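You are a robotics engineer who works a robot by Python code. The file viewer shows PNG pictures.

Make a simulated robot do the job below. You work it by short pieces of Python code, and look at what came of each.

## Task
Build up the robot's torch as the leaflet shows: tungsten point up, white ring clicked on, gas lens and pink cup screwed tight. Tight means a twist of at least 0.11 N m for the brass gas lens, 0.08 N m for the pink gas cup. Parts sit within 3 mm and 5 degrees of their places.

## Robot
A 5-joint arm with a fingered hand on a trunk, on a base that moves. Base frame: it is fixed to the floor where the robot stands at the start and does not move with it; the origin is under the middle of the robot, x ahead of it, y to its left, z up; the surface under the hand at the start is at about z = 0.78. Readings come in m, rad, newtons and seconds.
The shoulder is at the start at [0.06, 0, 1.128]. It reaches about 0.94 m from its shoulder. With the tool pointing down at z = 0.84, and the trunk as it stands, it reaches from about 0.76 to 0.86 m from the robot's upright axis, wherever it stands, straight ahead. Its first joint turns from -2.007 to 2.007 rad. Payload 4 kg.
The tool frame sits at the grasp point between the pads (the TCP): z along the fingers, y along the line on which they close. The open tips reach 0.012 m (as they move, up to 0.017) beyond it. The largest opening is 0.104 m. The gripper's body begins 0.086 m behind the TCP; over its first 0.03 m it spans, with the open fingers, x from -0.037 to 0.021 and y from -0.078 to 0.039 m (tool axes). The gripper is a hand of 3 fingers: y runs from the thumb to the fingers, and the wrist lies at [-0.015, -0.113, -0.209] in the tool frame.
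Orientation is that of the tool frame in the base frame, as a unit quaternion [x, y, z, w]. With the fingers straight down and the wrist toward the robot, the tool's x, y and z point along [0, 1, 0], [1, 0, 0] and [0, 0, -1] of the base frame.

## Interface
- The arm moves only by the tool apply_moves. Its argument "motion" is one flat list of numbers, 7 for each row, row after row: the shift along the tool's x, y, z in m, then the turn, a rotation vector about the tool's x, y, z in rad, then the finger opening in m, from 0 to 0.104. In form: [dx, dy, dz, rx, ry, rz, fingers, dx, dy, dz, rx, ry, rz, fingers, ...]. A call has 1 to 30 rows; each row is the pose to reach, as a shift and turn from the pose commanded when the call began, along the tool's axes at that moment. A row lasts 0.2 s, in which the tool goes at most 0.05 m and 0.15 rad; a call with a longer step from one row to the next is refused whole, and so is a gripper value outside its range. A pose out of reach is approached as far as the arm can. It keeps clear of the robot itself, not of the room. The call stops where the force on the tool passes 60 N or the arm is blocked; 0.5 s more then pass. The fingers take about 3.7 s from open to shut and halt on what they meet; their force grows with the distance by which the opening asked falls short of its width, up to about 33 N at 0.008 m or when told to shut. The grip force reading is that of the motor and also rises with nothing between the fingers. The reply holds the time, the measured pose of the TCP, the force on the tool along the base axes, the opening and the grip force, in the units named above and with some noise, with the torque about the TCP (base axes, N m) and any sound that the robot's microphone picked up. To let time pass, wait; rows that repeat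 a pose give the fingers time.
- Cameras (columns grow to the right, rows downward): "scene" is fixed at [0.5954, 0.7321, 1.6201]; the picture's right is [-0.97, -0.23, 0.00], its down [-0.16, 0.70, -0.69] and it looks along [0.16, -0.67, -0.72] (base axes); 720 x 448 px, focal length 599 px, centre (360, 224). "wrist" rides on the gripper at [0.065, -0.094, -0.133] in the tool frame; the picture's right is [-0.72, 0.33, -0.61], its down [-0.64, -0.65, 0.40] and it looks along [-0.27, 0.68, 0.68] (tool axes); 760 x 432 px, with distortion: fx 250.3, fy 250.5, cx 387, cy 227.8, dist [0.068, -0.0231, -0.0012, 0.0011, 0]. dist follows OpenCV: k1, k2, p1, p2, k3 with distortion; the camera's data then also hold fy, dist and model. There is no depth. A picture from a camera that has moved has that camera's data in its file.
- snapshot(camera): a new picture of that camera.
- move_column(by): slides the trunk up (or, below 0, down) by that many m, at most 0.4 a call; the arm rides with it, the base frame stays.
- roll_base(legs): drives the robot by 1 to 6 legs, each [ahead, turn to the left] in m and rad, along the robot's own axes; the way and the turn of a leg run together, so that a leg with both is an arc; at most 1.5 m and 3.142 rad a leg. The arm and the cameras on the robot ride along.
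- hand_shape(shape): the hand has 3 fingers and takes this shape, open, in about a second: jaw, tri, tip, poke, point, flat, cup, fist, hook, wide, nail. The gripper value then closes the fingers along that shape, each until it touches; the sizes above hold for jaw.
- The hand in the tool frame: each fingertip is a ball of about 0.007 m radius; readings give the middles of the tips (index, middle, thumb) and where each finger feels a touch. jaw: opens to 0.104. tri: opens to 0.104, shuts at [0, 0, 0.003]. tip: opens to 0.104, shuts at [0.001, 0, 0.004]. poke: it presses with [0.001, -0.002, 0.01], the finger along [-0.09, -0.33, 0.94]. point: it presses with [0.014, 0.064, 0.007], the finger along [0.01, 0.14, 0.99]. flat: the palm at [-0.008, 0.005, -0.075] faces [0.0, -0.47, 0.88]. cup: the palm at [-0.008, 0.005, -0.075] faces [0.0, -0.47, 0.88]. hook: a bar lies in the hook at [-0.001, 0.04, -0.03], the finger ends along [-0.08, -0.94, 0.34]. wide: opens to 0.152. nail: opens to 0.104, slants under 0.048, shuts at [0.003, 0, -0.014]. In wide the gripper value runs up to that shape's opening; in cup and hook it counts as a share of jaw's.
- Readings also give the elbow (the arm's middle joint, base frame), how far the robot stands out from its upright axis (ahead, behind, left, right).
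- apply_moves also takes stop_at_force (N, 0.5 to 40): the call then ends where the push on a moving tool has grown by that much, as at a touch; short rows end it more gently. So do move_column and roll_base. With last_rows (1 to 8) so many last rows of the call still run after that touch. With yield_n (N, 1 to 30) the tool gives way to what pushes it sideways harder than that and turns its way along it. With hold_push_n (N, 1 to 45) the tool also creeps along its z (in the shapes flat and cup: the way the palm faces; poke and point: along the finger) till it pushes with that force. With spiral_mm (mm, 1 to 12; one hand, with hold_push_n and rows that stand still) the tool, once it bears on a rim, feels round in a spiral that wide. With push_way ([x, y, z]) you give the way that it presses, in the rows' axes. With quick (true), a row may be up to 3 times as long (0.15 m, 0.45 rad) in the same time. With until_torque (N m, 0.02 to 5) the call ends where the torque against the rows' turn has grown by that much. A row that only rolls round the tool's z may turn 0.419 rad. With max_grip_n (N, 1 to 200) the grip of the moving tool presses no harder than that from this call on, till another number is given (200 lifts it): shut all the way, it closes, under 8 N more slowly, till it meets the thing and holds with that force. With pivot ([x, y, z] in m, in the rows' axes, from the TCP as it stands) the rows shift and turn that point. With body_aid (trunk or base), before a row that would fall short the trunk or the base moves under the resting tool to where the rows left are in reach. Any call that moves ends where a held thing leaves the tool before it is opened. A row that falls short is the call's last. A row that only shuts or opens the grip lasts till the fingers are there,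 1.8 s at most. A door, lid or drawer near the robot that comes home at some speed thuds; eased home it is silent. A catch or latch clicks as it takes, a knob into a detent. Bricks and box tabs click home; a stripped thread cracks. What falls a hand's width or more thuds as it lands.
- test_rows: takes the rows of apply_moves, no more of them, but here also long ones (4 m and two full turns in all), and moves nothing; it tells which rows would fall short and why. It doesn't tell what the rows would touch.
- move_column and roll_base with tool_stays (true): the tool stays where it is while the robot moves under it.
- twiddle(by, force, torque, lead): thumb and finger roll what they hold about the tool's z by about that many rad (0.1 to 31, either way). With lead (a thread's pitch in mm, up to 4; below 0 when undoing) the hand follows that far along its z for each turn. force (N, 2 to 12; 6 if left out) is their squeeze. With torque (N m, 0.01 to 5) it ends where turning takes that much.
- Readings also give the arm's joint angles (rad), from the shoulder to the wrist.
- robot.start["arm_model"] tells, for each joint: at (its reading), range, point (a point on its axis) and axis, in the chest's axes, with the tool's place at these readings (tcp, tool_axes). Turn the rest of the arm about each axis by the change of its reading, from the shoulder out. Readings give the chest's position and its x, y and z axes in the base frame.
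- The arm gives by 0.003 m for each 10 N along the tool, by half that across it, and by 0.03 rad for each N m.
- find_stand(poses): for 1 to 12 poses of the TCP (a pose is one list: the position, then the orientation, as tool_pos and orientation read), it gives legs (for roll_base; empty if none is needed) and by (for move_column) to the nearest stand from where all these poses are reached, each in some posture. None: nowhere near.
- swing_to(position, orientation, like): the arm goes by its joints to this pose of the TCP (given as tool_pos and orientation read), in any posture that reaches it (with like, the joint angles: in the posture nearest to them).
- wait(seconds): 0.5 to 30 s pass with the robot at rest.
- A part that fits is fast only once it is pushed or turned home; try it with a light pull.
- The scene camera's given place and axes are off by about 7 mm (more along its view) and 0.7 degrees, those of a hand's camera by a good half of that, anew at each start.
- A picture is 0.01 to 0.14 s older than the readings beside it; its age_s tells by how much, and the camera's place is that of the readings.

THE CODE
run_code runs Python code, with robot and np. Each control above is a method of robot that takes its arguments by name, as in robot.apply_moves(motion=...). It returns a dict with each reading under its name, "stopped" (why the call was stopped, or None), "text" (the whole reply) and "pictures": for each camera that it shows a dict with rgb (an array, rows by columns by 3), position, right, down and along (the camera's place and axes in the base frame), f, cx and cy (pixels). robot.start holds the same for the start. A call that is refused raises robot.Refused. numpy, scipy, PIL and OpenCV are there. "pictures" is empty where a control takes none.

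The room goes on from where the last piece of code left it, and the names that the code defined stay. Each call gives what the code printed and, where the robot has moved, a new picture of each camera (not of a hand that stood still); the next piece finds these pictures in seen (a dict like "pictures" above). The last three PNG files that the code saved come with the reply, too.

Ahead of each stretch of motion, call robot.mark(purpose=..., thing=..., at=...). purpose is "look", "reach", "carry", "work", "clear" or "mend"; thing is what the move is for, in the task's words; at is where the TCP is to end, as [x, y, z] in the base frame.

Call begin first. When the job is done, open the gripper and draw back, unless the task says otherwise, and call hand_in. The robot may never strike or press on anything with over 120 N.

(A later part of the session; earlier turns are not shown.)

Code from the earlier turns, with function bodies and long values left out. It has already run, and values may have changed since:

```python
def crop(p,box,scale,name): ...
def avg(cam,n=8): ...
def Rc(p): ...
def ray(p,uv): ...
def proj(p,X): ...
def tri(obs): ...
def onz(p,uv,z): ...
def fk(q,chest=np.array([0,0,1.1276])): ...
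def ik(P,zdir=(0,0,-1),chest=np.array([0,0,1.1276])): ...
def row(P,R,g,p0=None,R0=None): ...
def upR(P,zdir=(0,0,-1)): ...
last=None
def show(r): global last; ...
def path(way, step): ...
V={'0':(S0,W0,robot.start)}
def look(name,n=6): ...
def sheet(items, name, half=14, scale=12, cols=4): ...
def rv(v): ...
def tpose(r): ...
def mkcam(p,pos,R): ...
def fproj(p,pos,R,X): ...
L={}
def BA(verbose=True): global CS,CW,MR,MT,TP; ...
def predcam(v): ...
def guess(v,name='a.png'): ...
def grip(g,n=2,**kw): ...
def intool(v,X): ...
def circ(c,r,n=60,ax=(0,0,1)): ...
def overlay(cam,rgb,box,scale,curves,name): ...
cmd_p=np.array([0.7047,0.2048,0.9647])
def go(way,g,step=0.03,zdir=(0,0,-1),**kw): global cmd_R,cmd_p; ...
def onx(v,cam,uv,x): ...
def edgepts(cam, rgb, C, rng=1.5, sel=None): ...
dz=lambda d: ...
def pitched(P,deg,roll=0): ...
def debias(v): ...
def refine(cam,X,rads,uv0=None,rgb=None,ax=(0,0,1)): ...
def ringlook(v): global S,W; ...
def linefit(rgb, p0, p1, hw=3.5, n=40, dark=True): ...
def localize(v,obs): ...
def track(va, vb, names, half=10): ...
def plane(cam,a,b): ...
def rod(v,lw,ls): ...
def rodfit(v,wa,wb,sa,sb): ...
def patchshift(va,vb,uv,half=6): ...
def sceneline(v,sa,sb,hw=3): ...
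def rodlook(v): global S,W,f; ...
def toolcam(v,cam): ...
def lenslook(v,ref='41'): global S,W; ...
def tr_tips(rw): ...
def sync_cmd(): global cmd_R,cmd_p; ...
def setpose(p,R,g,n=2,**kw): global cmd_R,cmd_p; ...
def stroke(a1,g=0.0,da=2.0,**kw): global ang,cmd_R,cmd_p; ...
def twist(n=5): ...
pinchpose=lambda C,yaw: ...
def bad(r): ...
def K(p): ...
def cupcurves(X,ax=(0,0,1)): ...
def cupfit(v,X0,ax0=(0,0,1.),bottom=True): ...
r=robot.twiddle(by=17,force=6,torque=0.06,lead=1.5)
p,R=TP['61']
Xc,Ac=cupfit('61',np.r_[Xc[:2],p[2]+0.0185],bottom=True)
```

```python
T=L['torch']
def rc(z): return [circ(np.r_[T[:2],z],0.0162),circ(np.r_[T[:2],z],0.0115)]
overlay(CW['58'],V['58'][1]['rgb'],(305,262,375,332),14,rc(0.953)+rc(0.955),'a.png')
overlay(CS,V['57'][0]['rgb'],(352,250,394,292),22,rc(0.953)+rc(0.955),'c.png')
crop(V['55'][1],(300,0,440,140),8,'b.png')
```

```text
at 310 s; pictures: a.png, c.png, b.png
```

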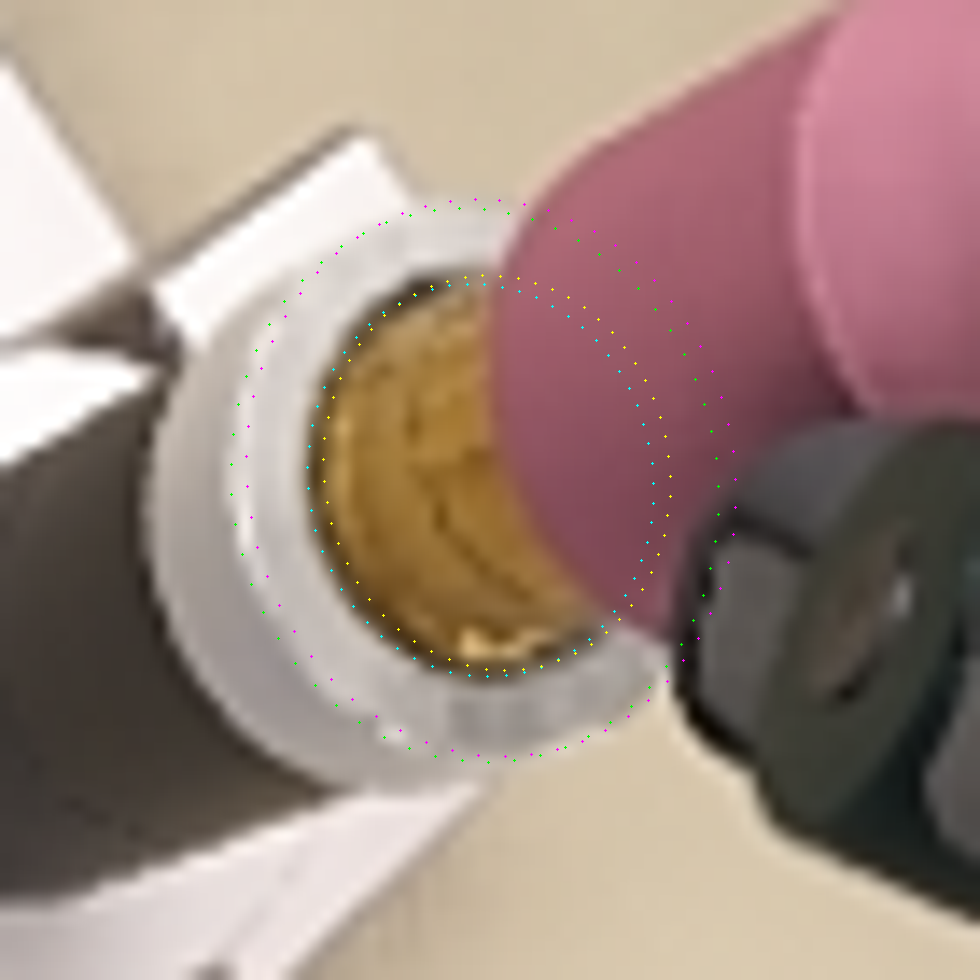

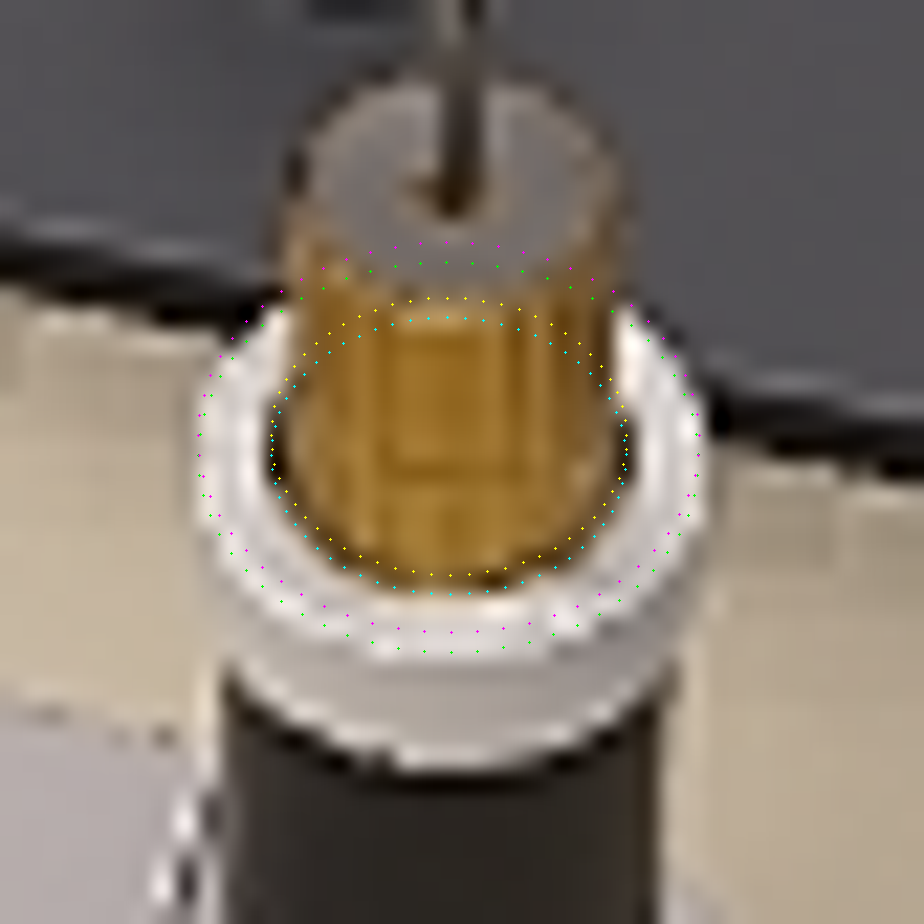

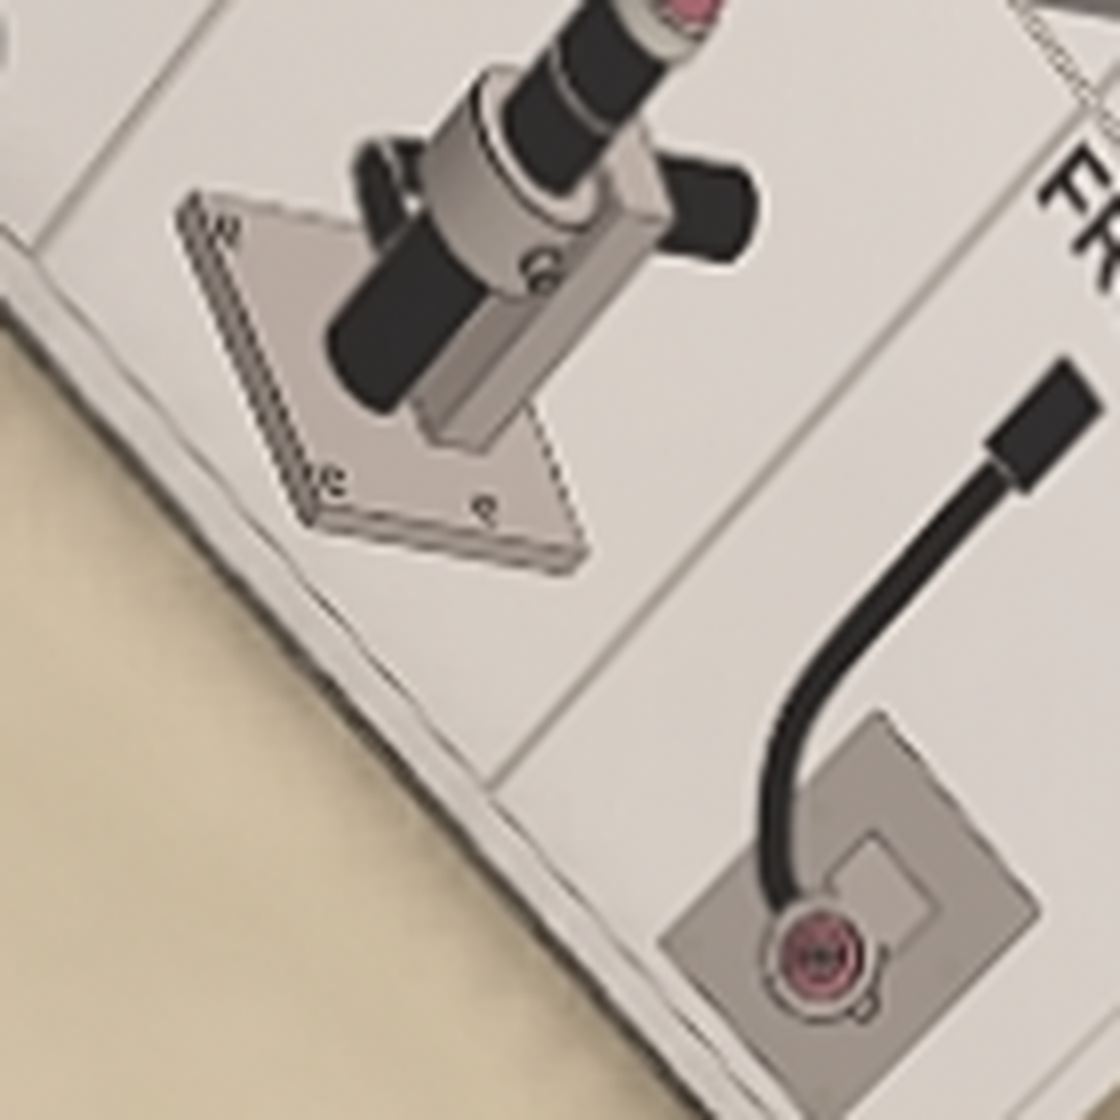

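```python
sync_cmd()
r=go(cmd_p+np.array([-0.0008,0.0002,-0.001]),last['finger_gap'],step=0.002)
r=robot.twiddle(by=9,force=8,torque=0.10,lead=2.0);show(r)
S,W=look('62');localize('62',track('61','62',['pA','pB','screw2'],10))
p,R=TP['62'];Xc,Ac=cupfit('62',Xc-dz(0.001),bottom=True)
```

```text
cmd [0.7042 0.2053 0.9848] [ 0. -0. -1.] 16.404130338230026
time_s: 310.9 | tool_pos: [0.7042, 0.2049, 0.9826] | wrist_force: [1.3, 0.1, -0.1] | ft_torque: [0.01, 0.0, -0.01] | finger_gap: 0.0317 | grip_force: 0.1 | shape: tip | fingertips: [[0.0003, 0.023, 0.0043], [-0.009, -0.0037, -0.0486], [-0.0003, -0.0233, 0.0027]] | joint angles: [-0.284, 0.705, 0.0, 1.468, 0.0, 0.325, -0.002] | joints allow a turn about the tool's z of: [0.0, 0.0] | chest position: [-0.0, 0.0005, 1.1286]
   z axis [-0.0012 -0.0016 -1.    ] yaw 16.35 cmd [0.7034 0.2055 0.9838] stopped None
time_s: 322.5 | tool_pos: [0.7042, 0.205, 0.9827] | wrist_force: [0.7, 0.7, 0.3] | mean force: [0.65, 0.38, 0.24] | ft_torque: [0.0, 0.03, 0.01] | finger_gap: 0.023 | grip_force: 9.2 | shape: tip | fingertips: [[0.0006, 0.0169, 0.0046], [-0.0088, -0.0024, -0.0535], [0.0001, -0.0217, 0.0034]] | touch: [[0.0006, 0.0138, 0.0037], -, [-0.0001, -0.0156, 0.0033]] | joint angles: [-0.284, 0.705, 0.0, 1.464, 0.0, 0.326, -0.002] | chest position: [0.0001, 0.0006, 1.1286] | fingers rolled: 0.89 | strokes: 2 | stopped: the wrist has no room to roll
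   z axis [-0.0012 -0.0016 -1.    ] yaw 16.35 cmd [0.7034 0.2055 0.9838] stopped the wrist has no room to roll
pose 62 [0.7046 0.2049 0.9835] corr [ 0.0004 -0.0001  0.0008 -0.0005 -0.0005 -0.0004] res [-0.016  -0.0444  0.0038  0.0084  0.0598  0.0267]
top [0.7025 0.2056 1.0015] bottom [0.703  0.2052 0.9551] tilt deg [-0.6335  0.5015] rms 0.449516191061493 top in tool [ 0.0013 -0.0018 -0.018 ] bottom in tool [ 0.0009 -0.0014  0.0284]
at 323 s; pictures: scene, wrist, b.png, c.png
```

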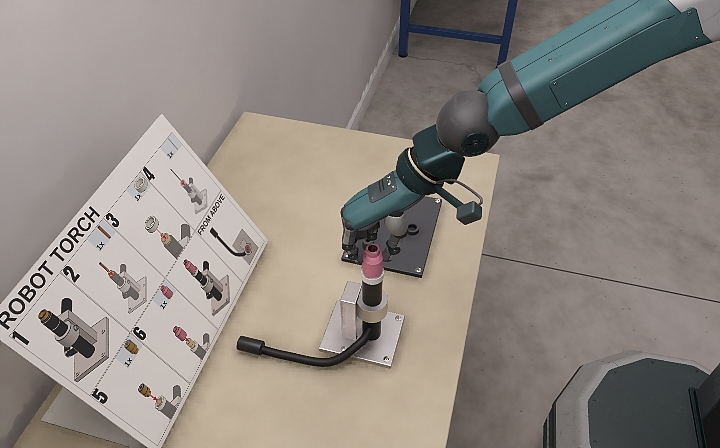

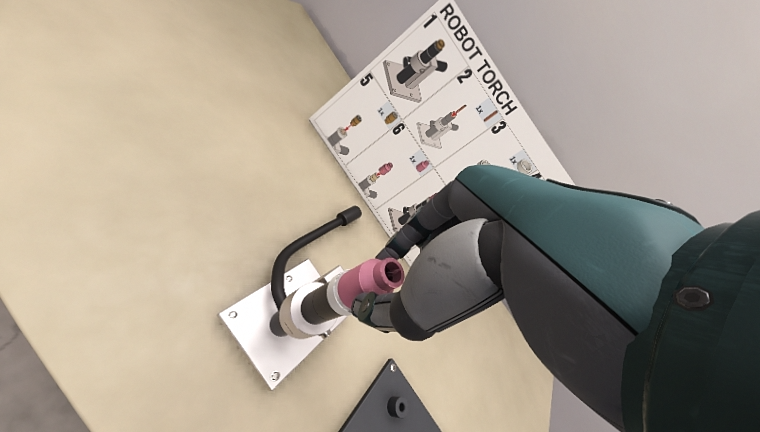

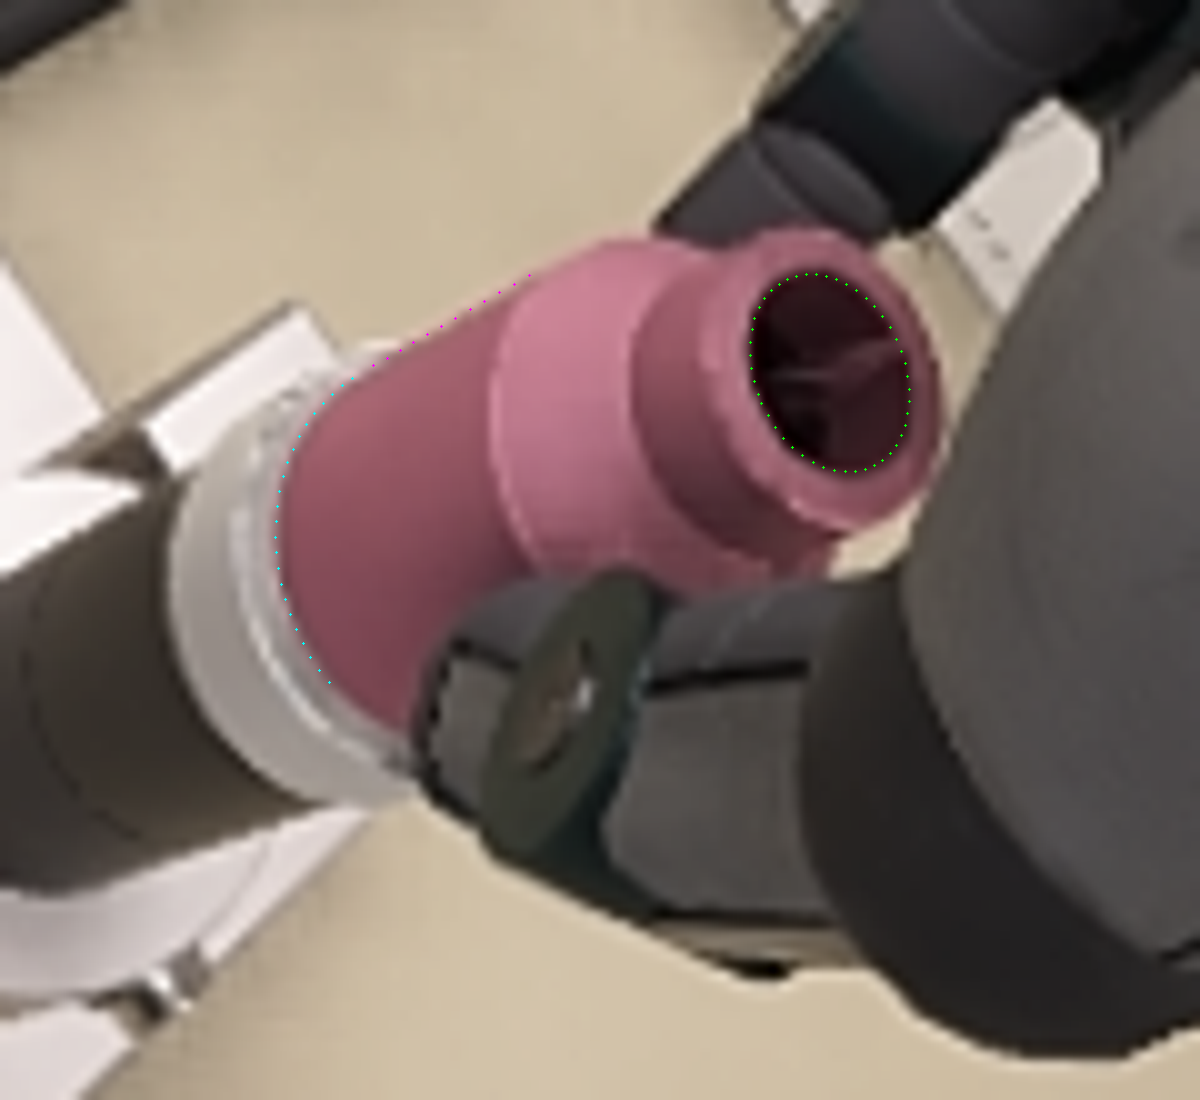

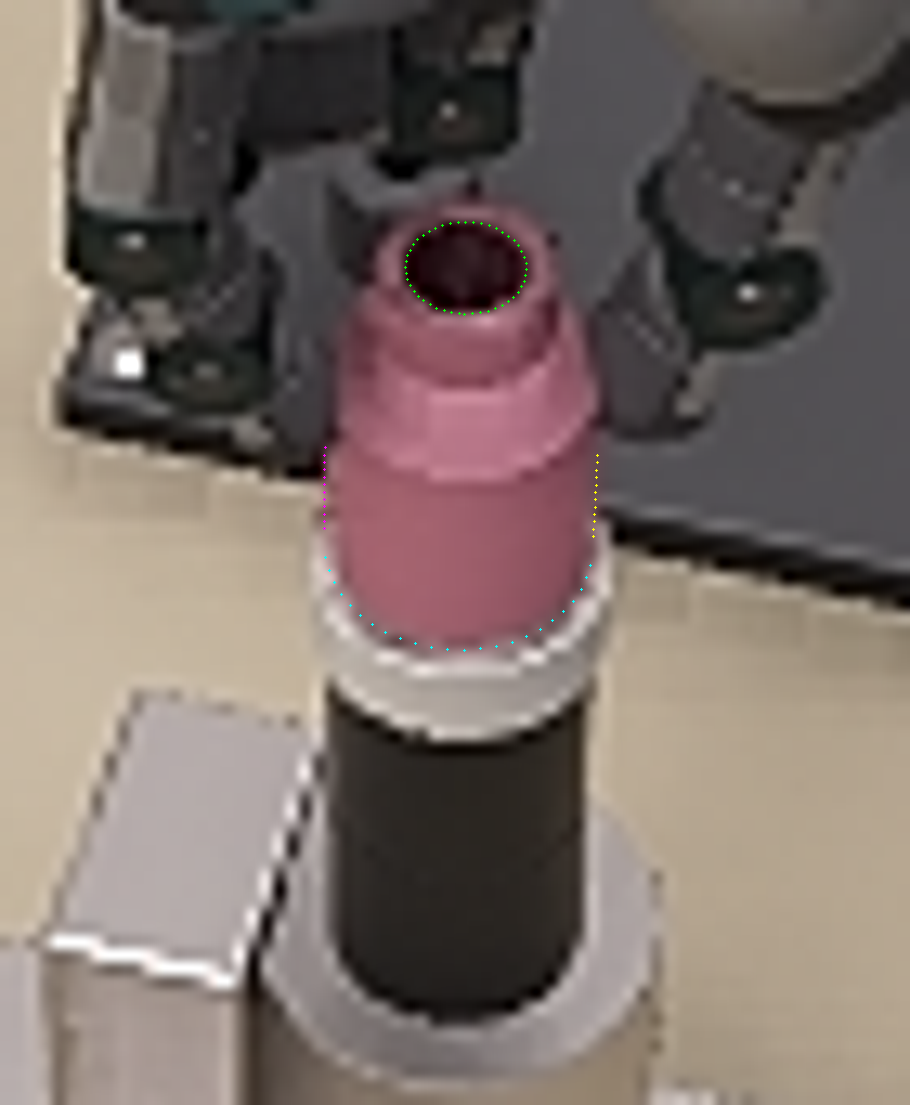

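```python
cv=[circ(np.r_[T[:2],0.953],0.0162),circ(np.r_[T[:2],0.953],0.0147),circ(np.r_[T[:2],0.9551],0.0147),circ(np.r_[T[:2],0.941],0.0162)]
overlay(CW['62'],W['rgb'],(318,260,378,320),17,cv,'a.png')
overlay(CS,S['rgb'],(352,250,394,292),22,cv,'c.png')
from PIL import Image
acc=np.mean([V[k][0]['rgb'].astype(float) for k in ['55','56','57','58','59','60','61','62']],0)
Image.fromarray(acc.astype(np.uint8)).crop((160,245,240,365)).resize((960,1440),Image.LANCZOS).save('b.png')
```

```text
at 323 s; pictures: a.png, c.png, b.png
```

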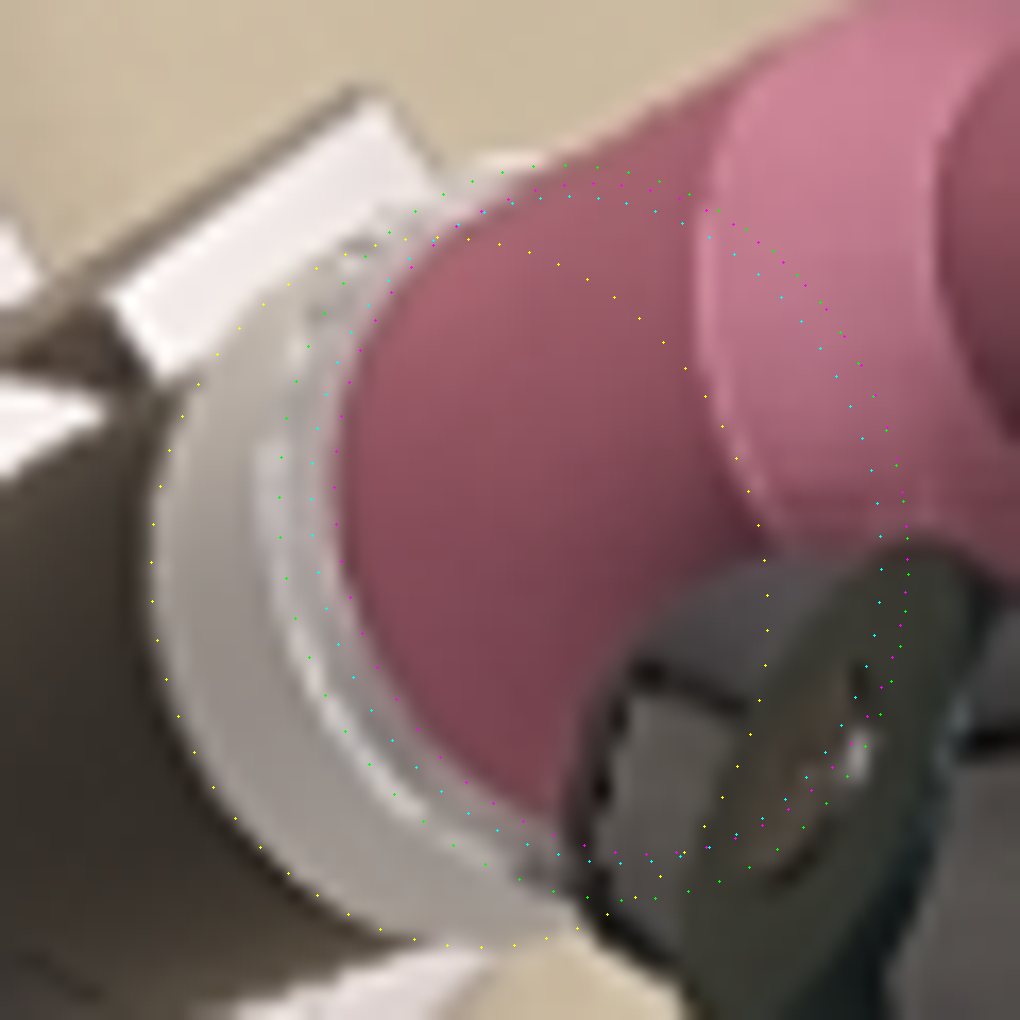

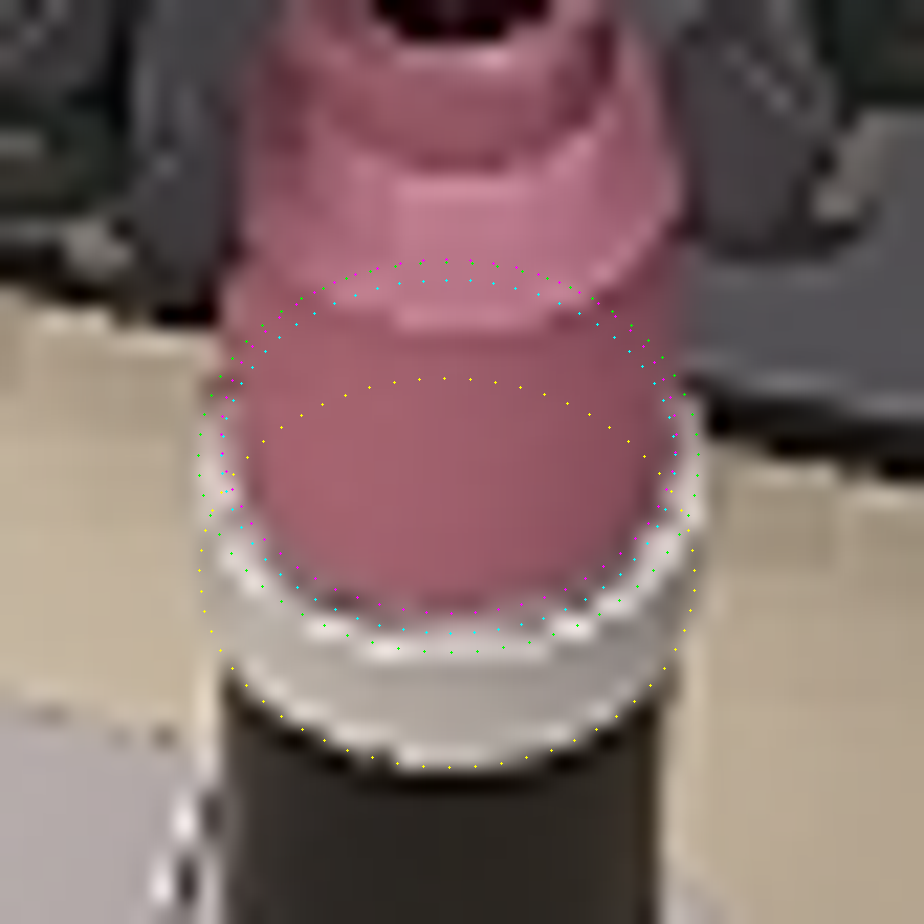

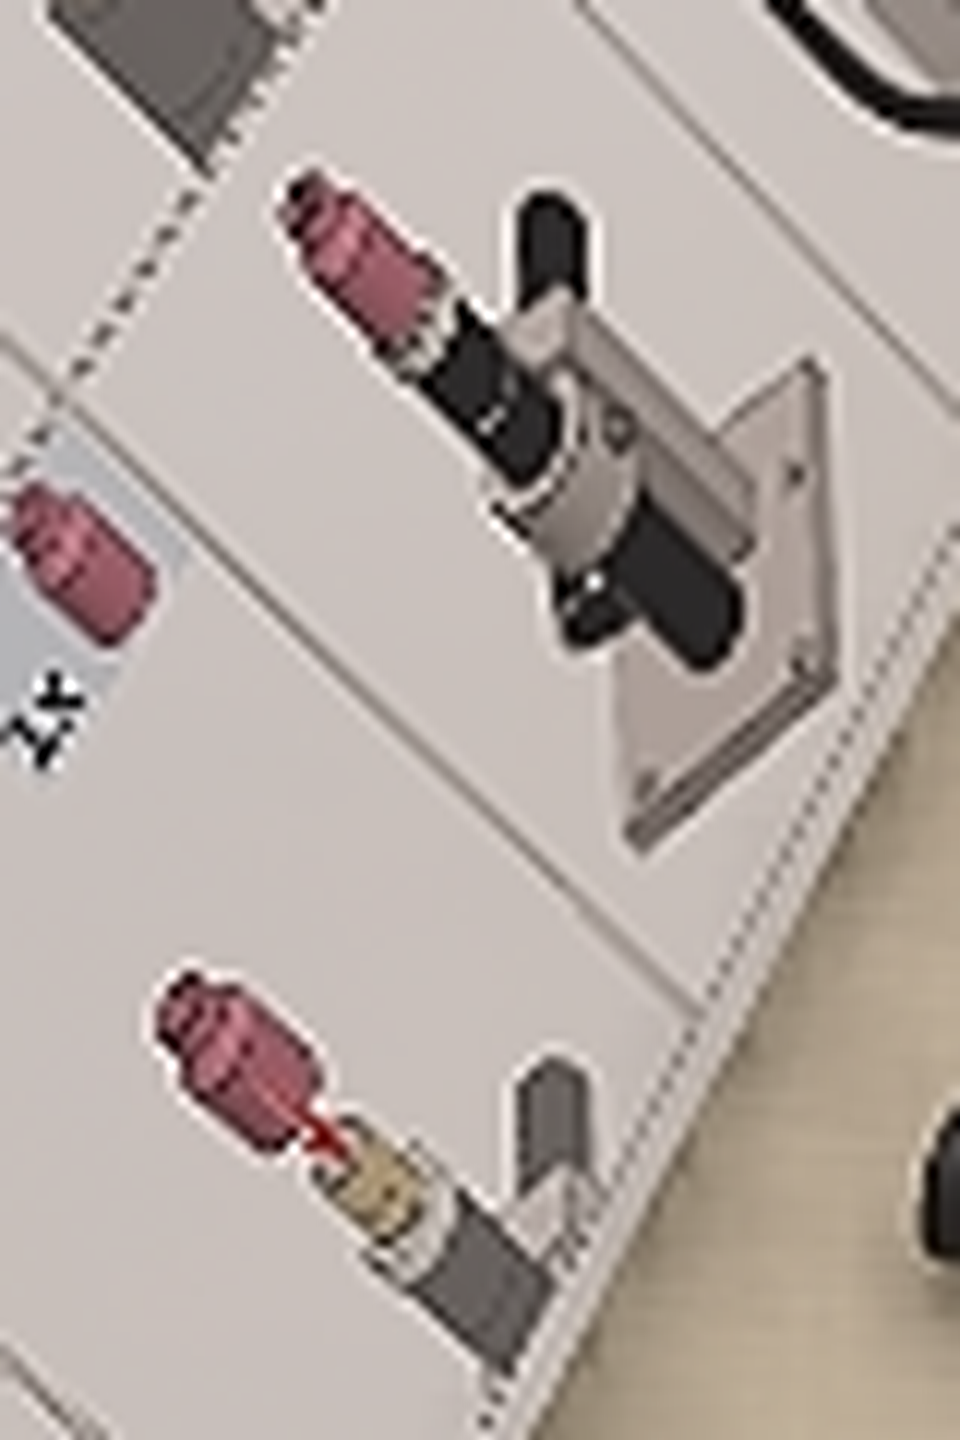

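```python
sync_cmd()
ang=-15;C=np.array([T[0],T[1],0.9765]);OFF=np.zeros(3);PIV=np.array([0.0003,0.0004,0.0035])
pg,Rg=pinchpose(C,np.radians(16.3-ang))
robot.mark(purpose='reach',thing='pink gas cup',at=[float(x) for x in pg])
r=grip(0.042,n=1)
r=go(np.array([cmd_p[0],cmd_p[1],1.028]),0.06,step=0.02)
r=robot.hand_shape(shape='tri');show(r)
p,R=pinchpose(C+dz(0.02),np.radians(16.3-ang))
r=setpose(p,R,0.046,n=10)
r=setpose(pg,Rg,0.044,n=4)
S,W=look('63');crop(W,(300,215,440,345),8,'b.png');crop(S,(335,205,415,300),11,'c.png')
```

```text
cmd [0.7044 0.2049 0.9846] [ 0.0001  0.0001 -1.    ] 16.45924144726637
time_s: 323.7 | tool_pos: [0.704, 0.205, 0.9831] | wrist_force: [-0.9, -1.2, -0.6] | mean force: [0.15, 0.1, -0.25] | ft_torque: [-0.01, 0.03, 0.01] | finger_gap: 0.0411 | grip_force: 0.0 | shape: tip | fingertips: [[-0.0007, 0.0273, 0.0048], [-0.0093, -0.0041, -0.0475], [0.0003, -0.0288, 0.0027]] | joint angles: [-0.284, 0.705, 0.0, 1.464, 0.0, 0.326, -0.002] | joints allow a turn about the tool's z of: [0.0, 0.0] | chest position: [-0.0001, 0.0005, 1.1286]
   z axis [-0.0012 -0.0016 -1.    ] yaw 16.35 cmd [0.7044 0.2049 0.9846] stopped None
time_s: 324.9 | tool_pos: [0.7056, 0.2042, 1.0276] | wrist_force: [0.0, -0.2, -0.4] | ft_torque: [0.0, 0.05, 0.0] | finger_gap: 0.0597 | grip_force: 0.0 | shape: tip | fingertips: [[0.0008, 0.0371, 0.0039], [-0.0094, -0.0034, -0.0465], [0.0004, -0.0374, 0.0033]] | joint angles: [-0.286, 0.649, 0.0, 1.426, 0.0, 0.421, 0.0] | joints allow a turn about the tool's z of: [0.0, 0.0] | chest position: [0.0001, 0.0006, 1.1286]
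   z axis [-0.0012 -0.0016 -1.    ] yaw 16.35 cmd [0.7044 0.2049 1.028 ] stopped None
time_s: 325.8 | tool_pos: [0.7055, 0.2042, 1.0274] | wrist_force: [0.0, 0.5, -0.1] | ft_torque: [0.04, -0.01, -0.01] | finger_gap: 0.0943 | grip_force: 0.0 | shape: tri | fingertips: [[0.0084, 0.0575, 0.0038], [-0.0093, 0.0543, 0.0038], [-0.0002, -0.0576, 0.0017]] | joint angles: [-0.286, 0.651, 0.0, 1.426, 0.0, 0.421, 0.0] | chest position: [-0.0, 0.0006, 1.1286]
   z axis [-0.0012 -0.0016 -1.    ] yaw 16.35 cmd [0.7044 0.2049 1.028 ] stopped None
time_s: 328.4 | tool_pos: [0.7015, 0.2041, 1.0] | wrist_force: [0.0, -0.6, 0.3] | ft_torque: [0.0, -0.01, 0.01] | finger_gap: 0.0444 | grip_force: 0.2 | shape: tri | fingertips: [[0.0082, 0.0299, 0.0041], [-0.0087, 0.0296, 0.0043], [-0.0004, -0.0309, 0.0024]] | joint angles: [-0.304, 0.674, 0.0, 1.475, 0.0, 0.326, -0.305] | joints allow a turn about the tool's z of: [0.0, 0.0] | chest position: [-0.0001, 0.0006, 1.1286]
   z axis [ 0.0957 -0.1589 -0.9827] yaw 31.31 cmd [0.7023 0.2052 1.    ] stopped None
time_s: 329.6 | tool_pos: [0.7003, 0.2049, 0.9787] | wrist_force: [-0.4, 0.0, 0.1] | ft_torque: [0.0, 0.02, -0.01] | finger_gap: 0.0435 | grip_force: 0.2 | shape: tri | fingertips: [[0.0077, 0.0291, 0.0041], [-0.0081, 0.03, 0.0035], [0.0001, -0.0303, 0.0029]] | joint angles: [-0.304, 0.702, 0.0, 1.489, 0.0, 0.283, -0.305] | joints allow a turn about the tool's z of: [0.0, 0.0] | chest position: [-0.0, 0.0006, 1.1286]
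   z axis [ 0.0984 -0.1581 -0.9825] yaw 31.32 cmd [0.7023 0.2052 0.98  ] stopped None
at 330 s; pictures: scene, wrist, b.png, c.png
```

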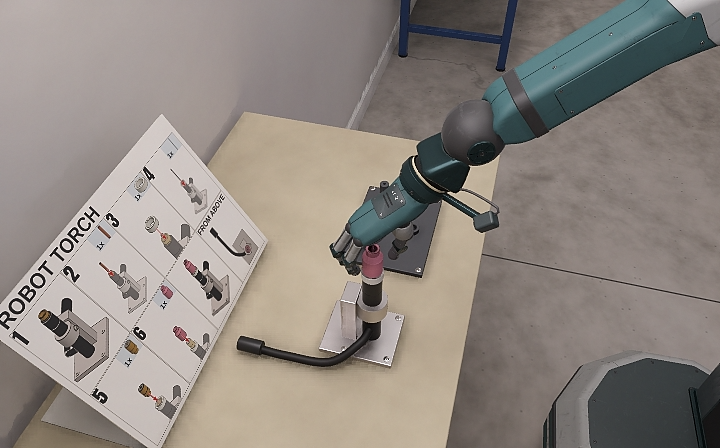

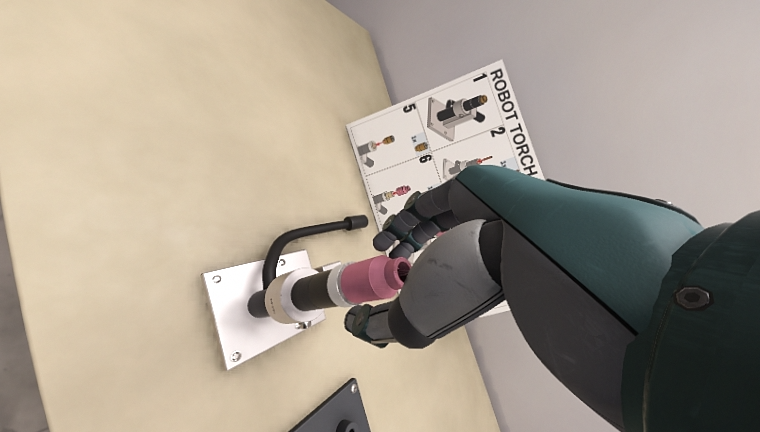

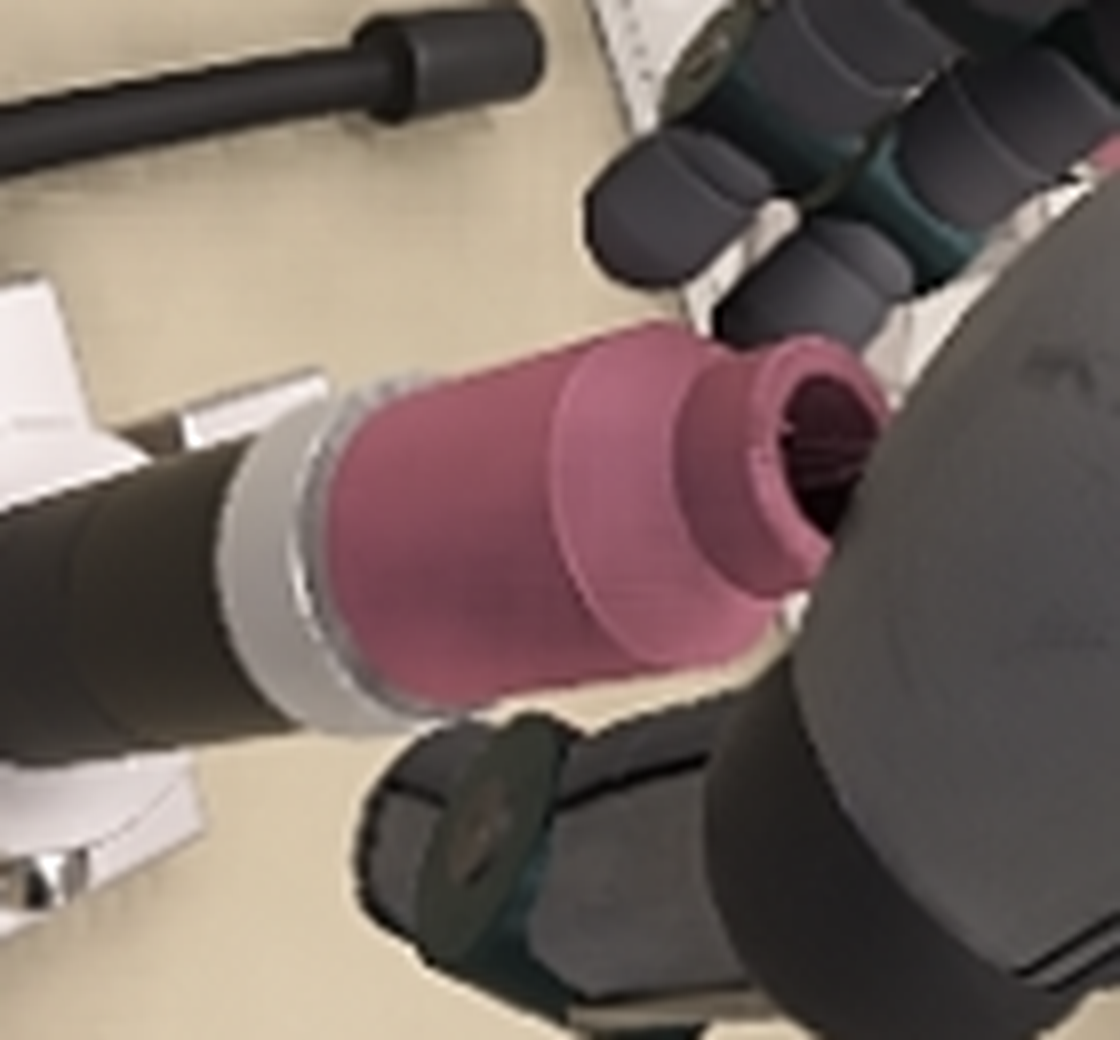

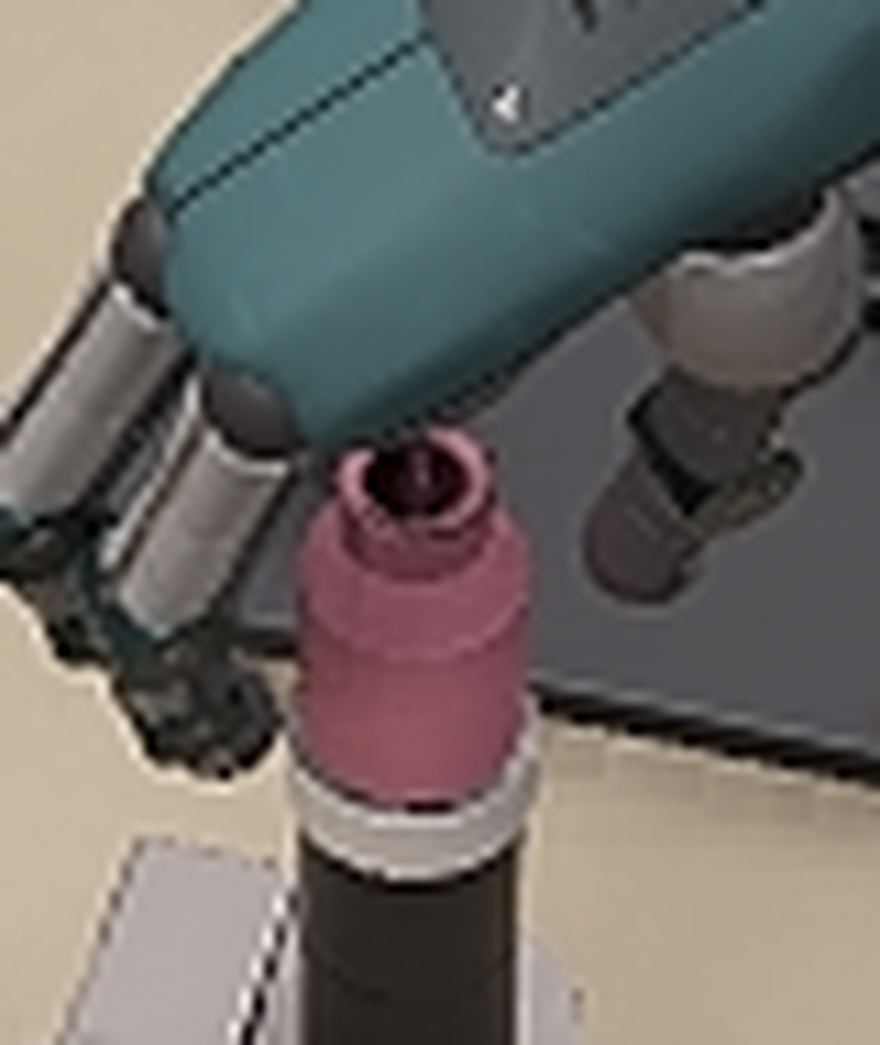

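```python
g=guess('63')
localize('63',track('62','63',['pA','pB','screw2'],5))
print(intool('63',C),PIV)
overlay(CW['63'],W['rgb'],(315,235,425,325),11,cupcurves(Xc)[:4],'b.png')
```

```text
pose 63 [0.7014 0.2045 0.9793] corr [ 0.0011 -0.0004  0.0006 -0.     -0.0006 -0.001 ] res [ 0.097  -0.0614 -0.0425  0.0543 -0.0096  0.0102]
[0.0003 0.0016 0.0028] [0.0003 0.0004 0.0035]
at 330 s; pictures: a.png, b.png
```

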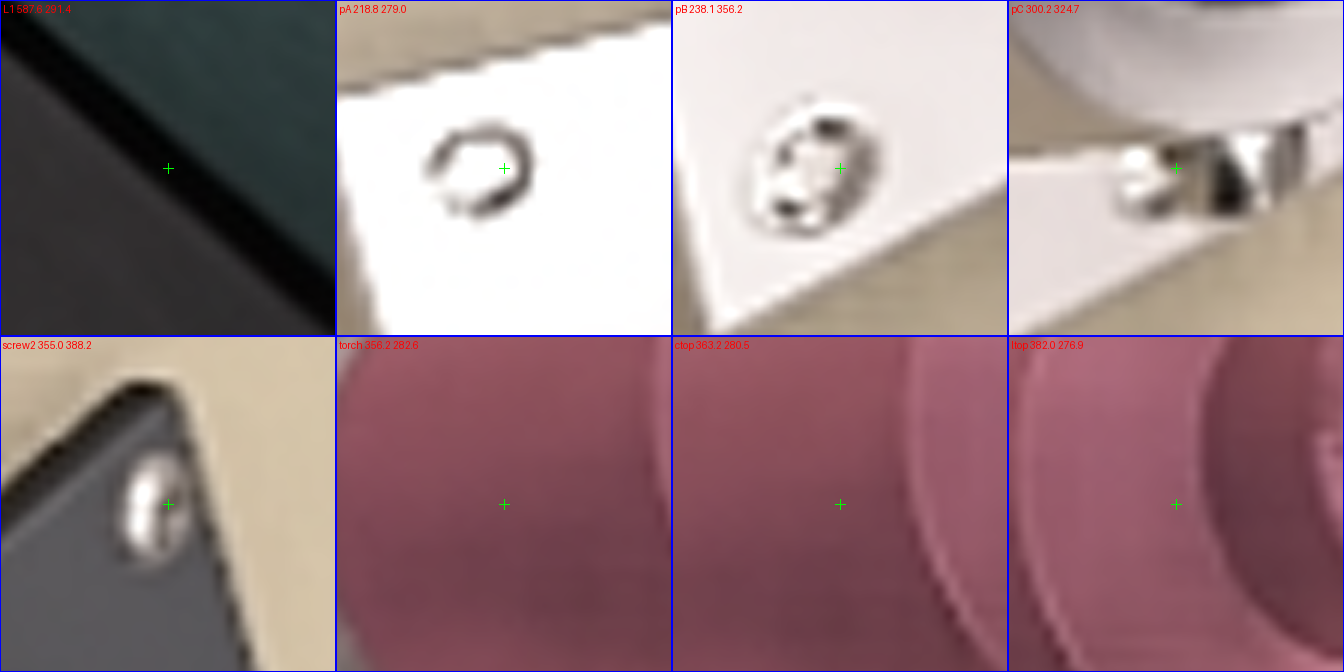

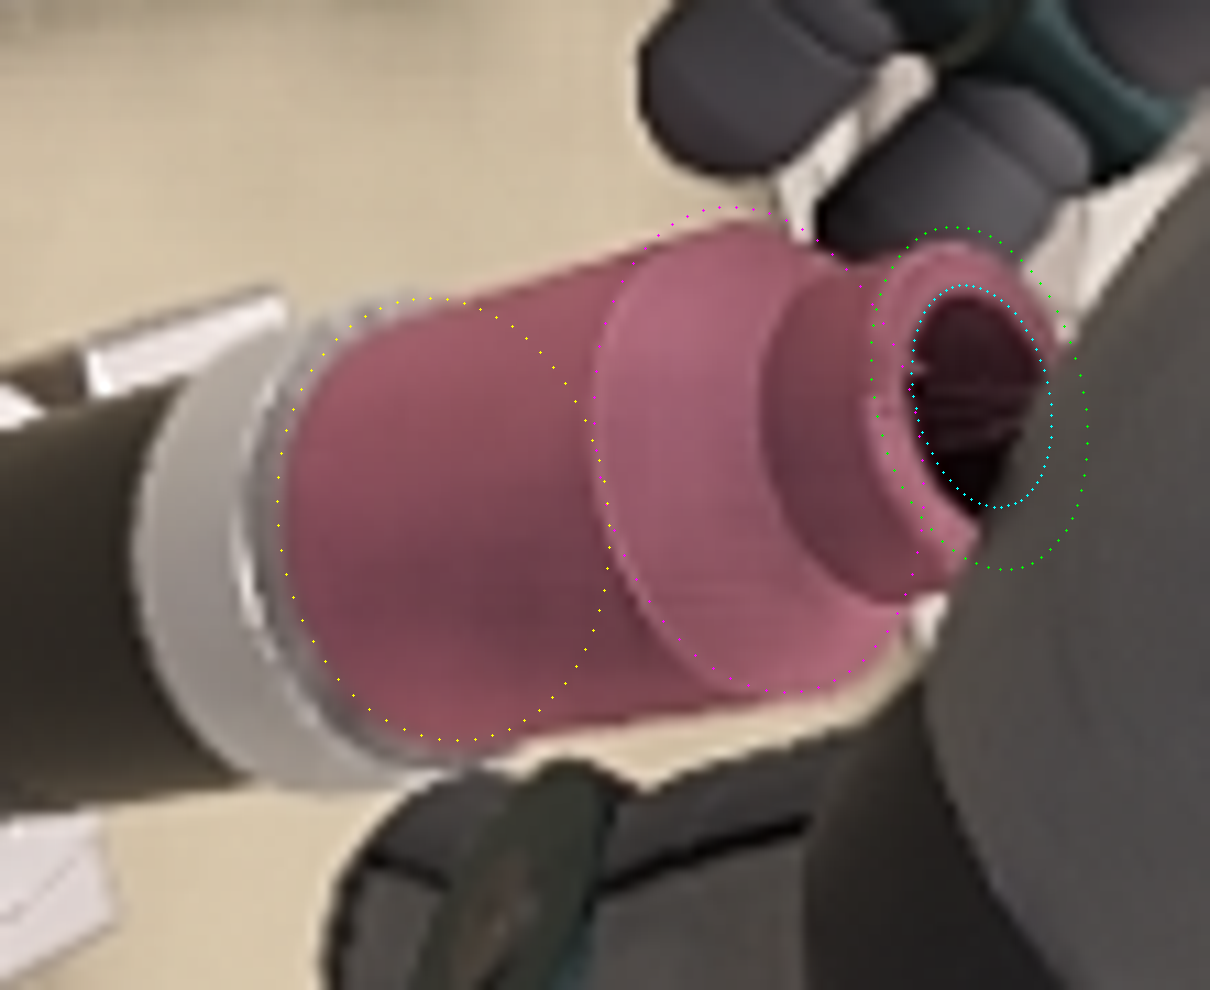

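```python
r=grip(0.0,n=2,max_grip_n=6)
r=grip(0.0,n=2,max_grip_n=12)
robot.mark(purpose='work',thing='pink gas cup',at=[float(x) for x in cmd_p])
if not bad(r):
    r=stroke(-7);t=twist(4)
S,W=look('64');crop(W,(300,215,440,345),8,'b.png')
```

```text
time_s: 331.3 | tool_pos: [0.703, 0.2046, 0.9781] | wrist_force: [1.5, -0.4, -0.5] | mean force: [0.81, 0.05, 0.12] | ft_torque: [0.0, -0.03, 0.02] | finger_gap: 0.022 | grip_force: 5.1 | shape: tri | fingertips: [[0.0089, 0.0194, 0.0041], [-0.0081, 0.0183, 0.0059], [-0.0002, -0.0196, 0.0029]] | touch: [[0.0072, 0.0136, 0.0041], [-0.0057, 0.0151, 0.0036], [0.0004, -0.0139, 0.003]] | joint angles: [-0.302, 0.702, 0.0, 1.489, 0.0, 0.283, -0.305] | joints allow a turn about the tool's z of: [0.0, 0.0] | chest position: [0.0001, 0.0006, 1.1286]
   z axis [ 0.0974 -0.16   -0.9823] yaw 31.25 cmd [0.7023 0.2052 0.98  ] stopped None
time_s: 332.0 | tool_pos: [0.7027, 0.2045, 0.9781] | wrist_force: [0.9, -0.1, 0.3] | mean force: [1.56, -0.12, 0.13] | ft_torque: [0.01, -0.02, -0.02] | finger_gap: 0.0209 | grip_force: 9.7 | shape: tri | fingertips: [[0.0088, 0.0177, 0.0043], [-0.009, 0.018, 0.0036], [0.0006, -0.0193, 0.0032]] | touch: [[0.0071, 0.0142, 0.0042], [-0.0066, 0.0148, 0.0039], [0.0003, -0.0128, 0.0026]] | joint angles: [-0.302, 0.702, 0.0, 1.489, 0.0, 0.283, -0.305] | joints allow a turn about the tool's z of: [0.0, 0.0] | chest position: [0.0001, 0.0005, 1.1286]
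   z axis [ 0.0959 -0.1589 -0.9826] yaw 31.4 cmd [0.7023 0.2052 0.98  ] stopped None
time_s: 333.3 | tool_pos: [0.7029, 0.205, 0.9778] | wrist_force: [-0.9, 1.1, -0.1] | ft_torque: [-0.01, -0.01, 0.06] | finger_gap: 0.0213 | grip_force: 11.2 | shape: tri | fingertips: [[0.0088, 0.0177, 0.0043], [-0.009, 0.018, 0.0036], [-0.0018, -0.0185, 0.0033]] | touch: [[0.0062, 0.0135, 0.0047], [-0.0065, 0.0143, 0.0042], [-0.0016, -0.0128, 0.0027]] | joint angles: [-0.293, 0.709, 0.0, 1.473, 0.0, 0.309, -0.143] | joints allow a turn about the tool's z of: [0.0, 0.0] | chest position: [-0.0, 0.0007, 1.1286]
   z axis [ 0.0355 -0.0807 -0.9961] yaw 23.45 cmd [0.7025 0.2049 0.98  ] stopped None
torque [-0.0144 -0.0156  0.0937] z samples [0.06 0.1  0.09 0.11 0.11] force [-0.44    0.6925 -0.055 ] []
at 335 s; pictures: scene, wrist, b.png
```

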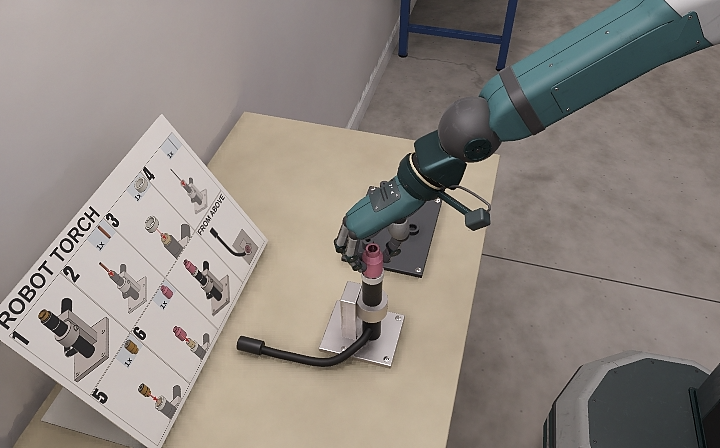

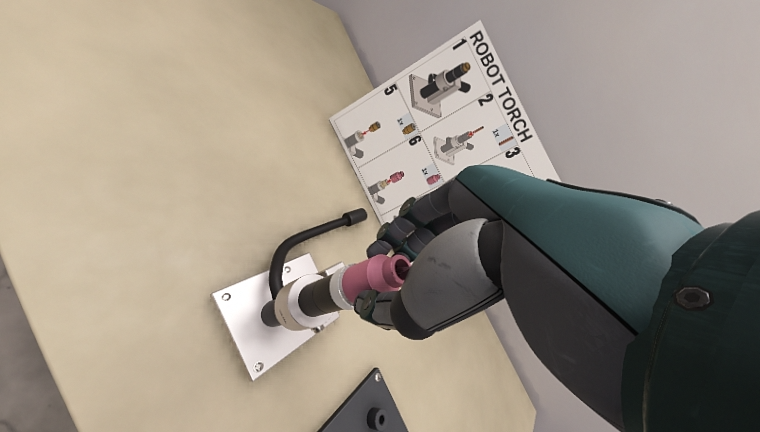

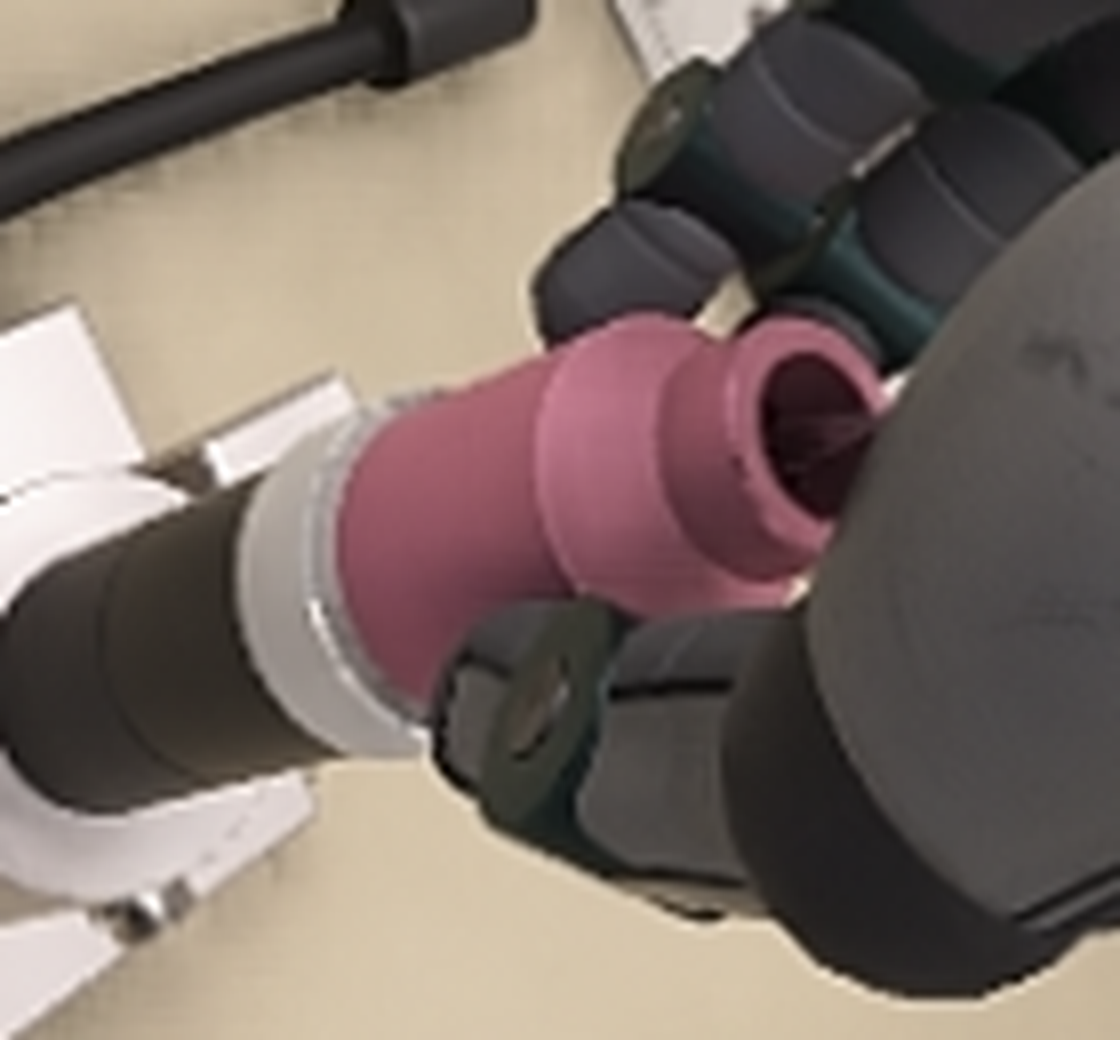

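```python
r=stroke(-3);t=twist(5)
```

```text
time_s: 336.7 | tool_pos: [0.7024, 0.2052, 0.9785] | wrist_force: [-0.1, -0.4, -0.5] | ft_torque: [-0.02, -0.02, 0.13] | finger_gap: 0.0221 | grip_force: 12.1 | shape: tri | fingertips: [[0.0077, 0.0172, 0.0025], [-0.009, 0.018, 0.0036], [-0.001, -0.0183, 0.0031]] | touch: [[0.0065, 0.0129, 0.0031], [-0.0065, 0.0136, 0.0034], [-0.0005, -0.0133, 0.003]] | joint angles: [-0.29, 0.707, 0.0, 1.477, 0.0, 0.311, -0.065] | joints allow a turn about the tool's z of: [0.0, 0.0] | chest position: [0.0003, 0.0005, 1.1286]
   z axis [ 0.0118 -0.0353 -0.9993] yaw 19.54 cmd [0.7025 0.2048 0.98  ] stopped None
torque [-0.0223  0.0037  0.1689] z samples [0.13 0.18 0.18 0.16 0.17 0.19] force [-0.214 -2.06  -1.6  ] []
at 339 s; pictures: scene, wrist
```

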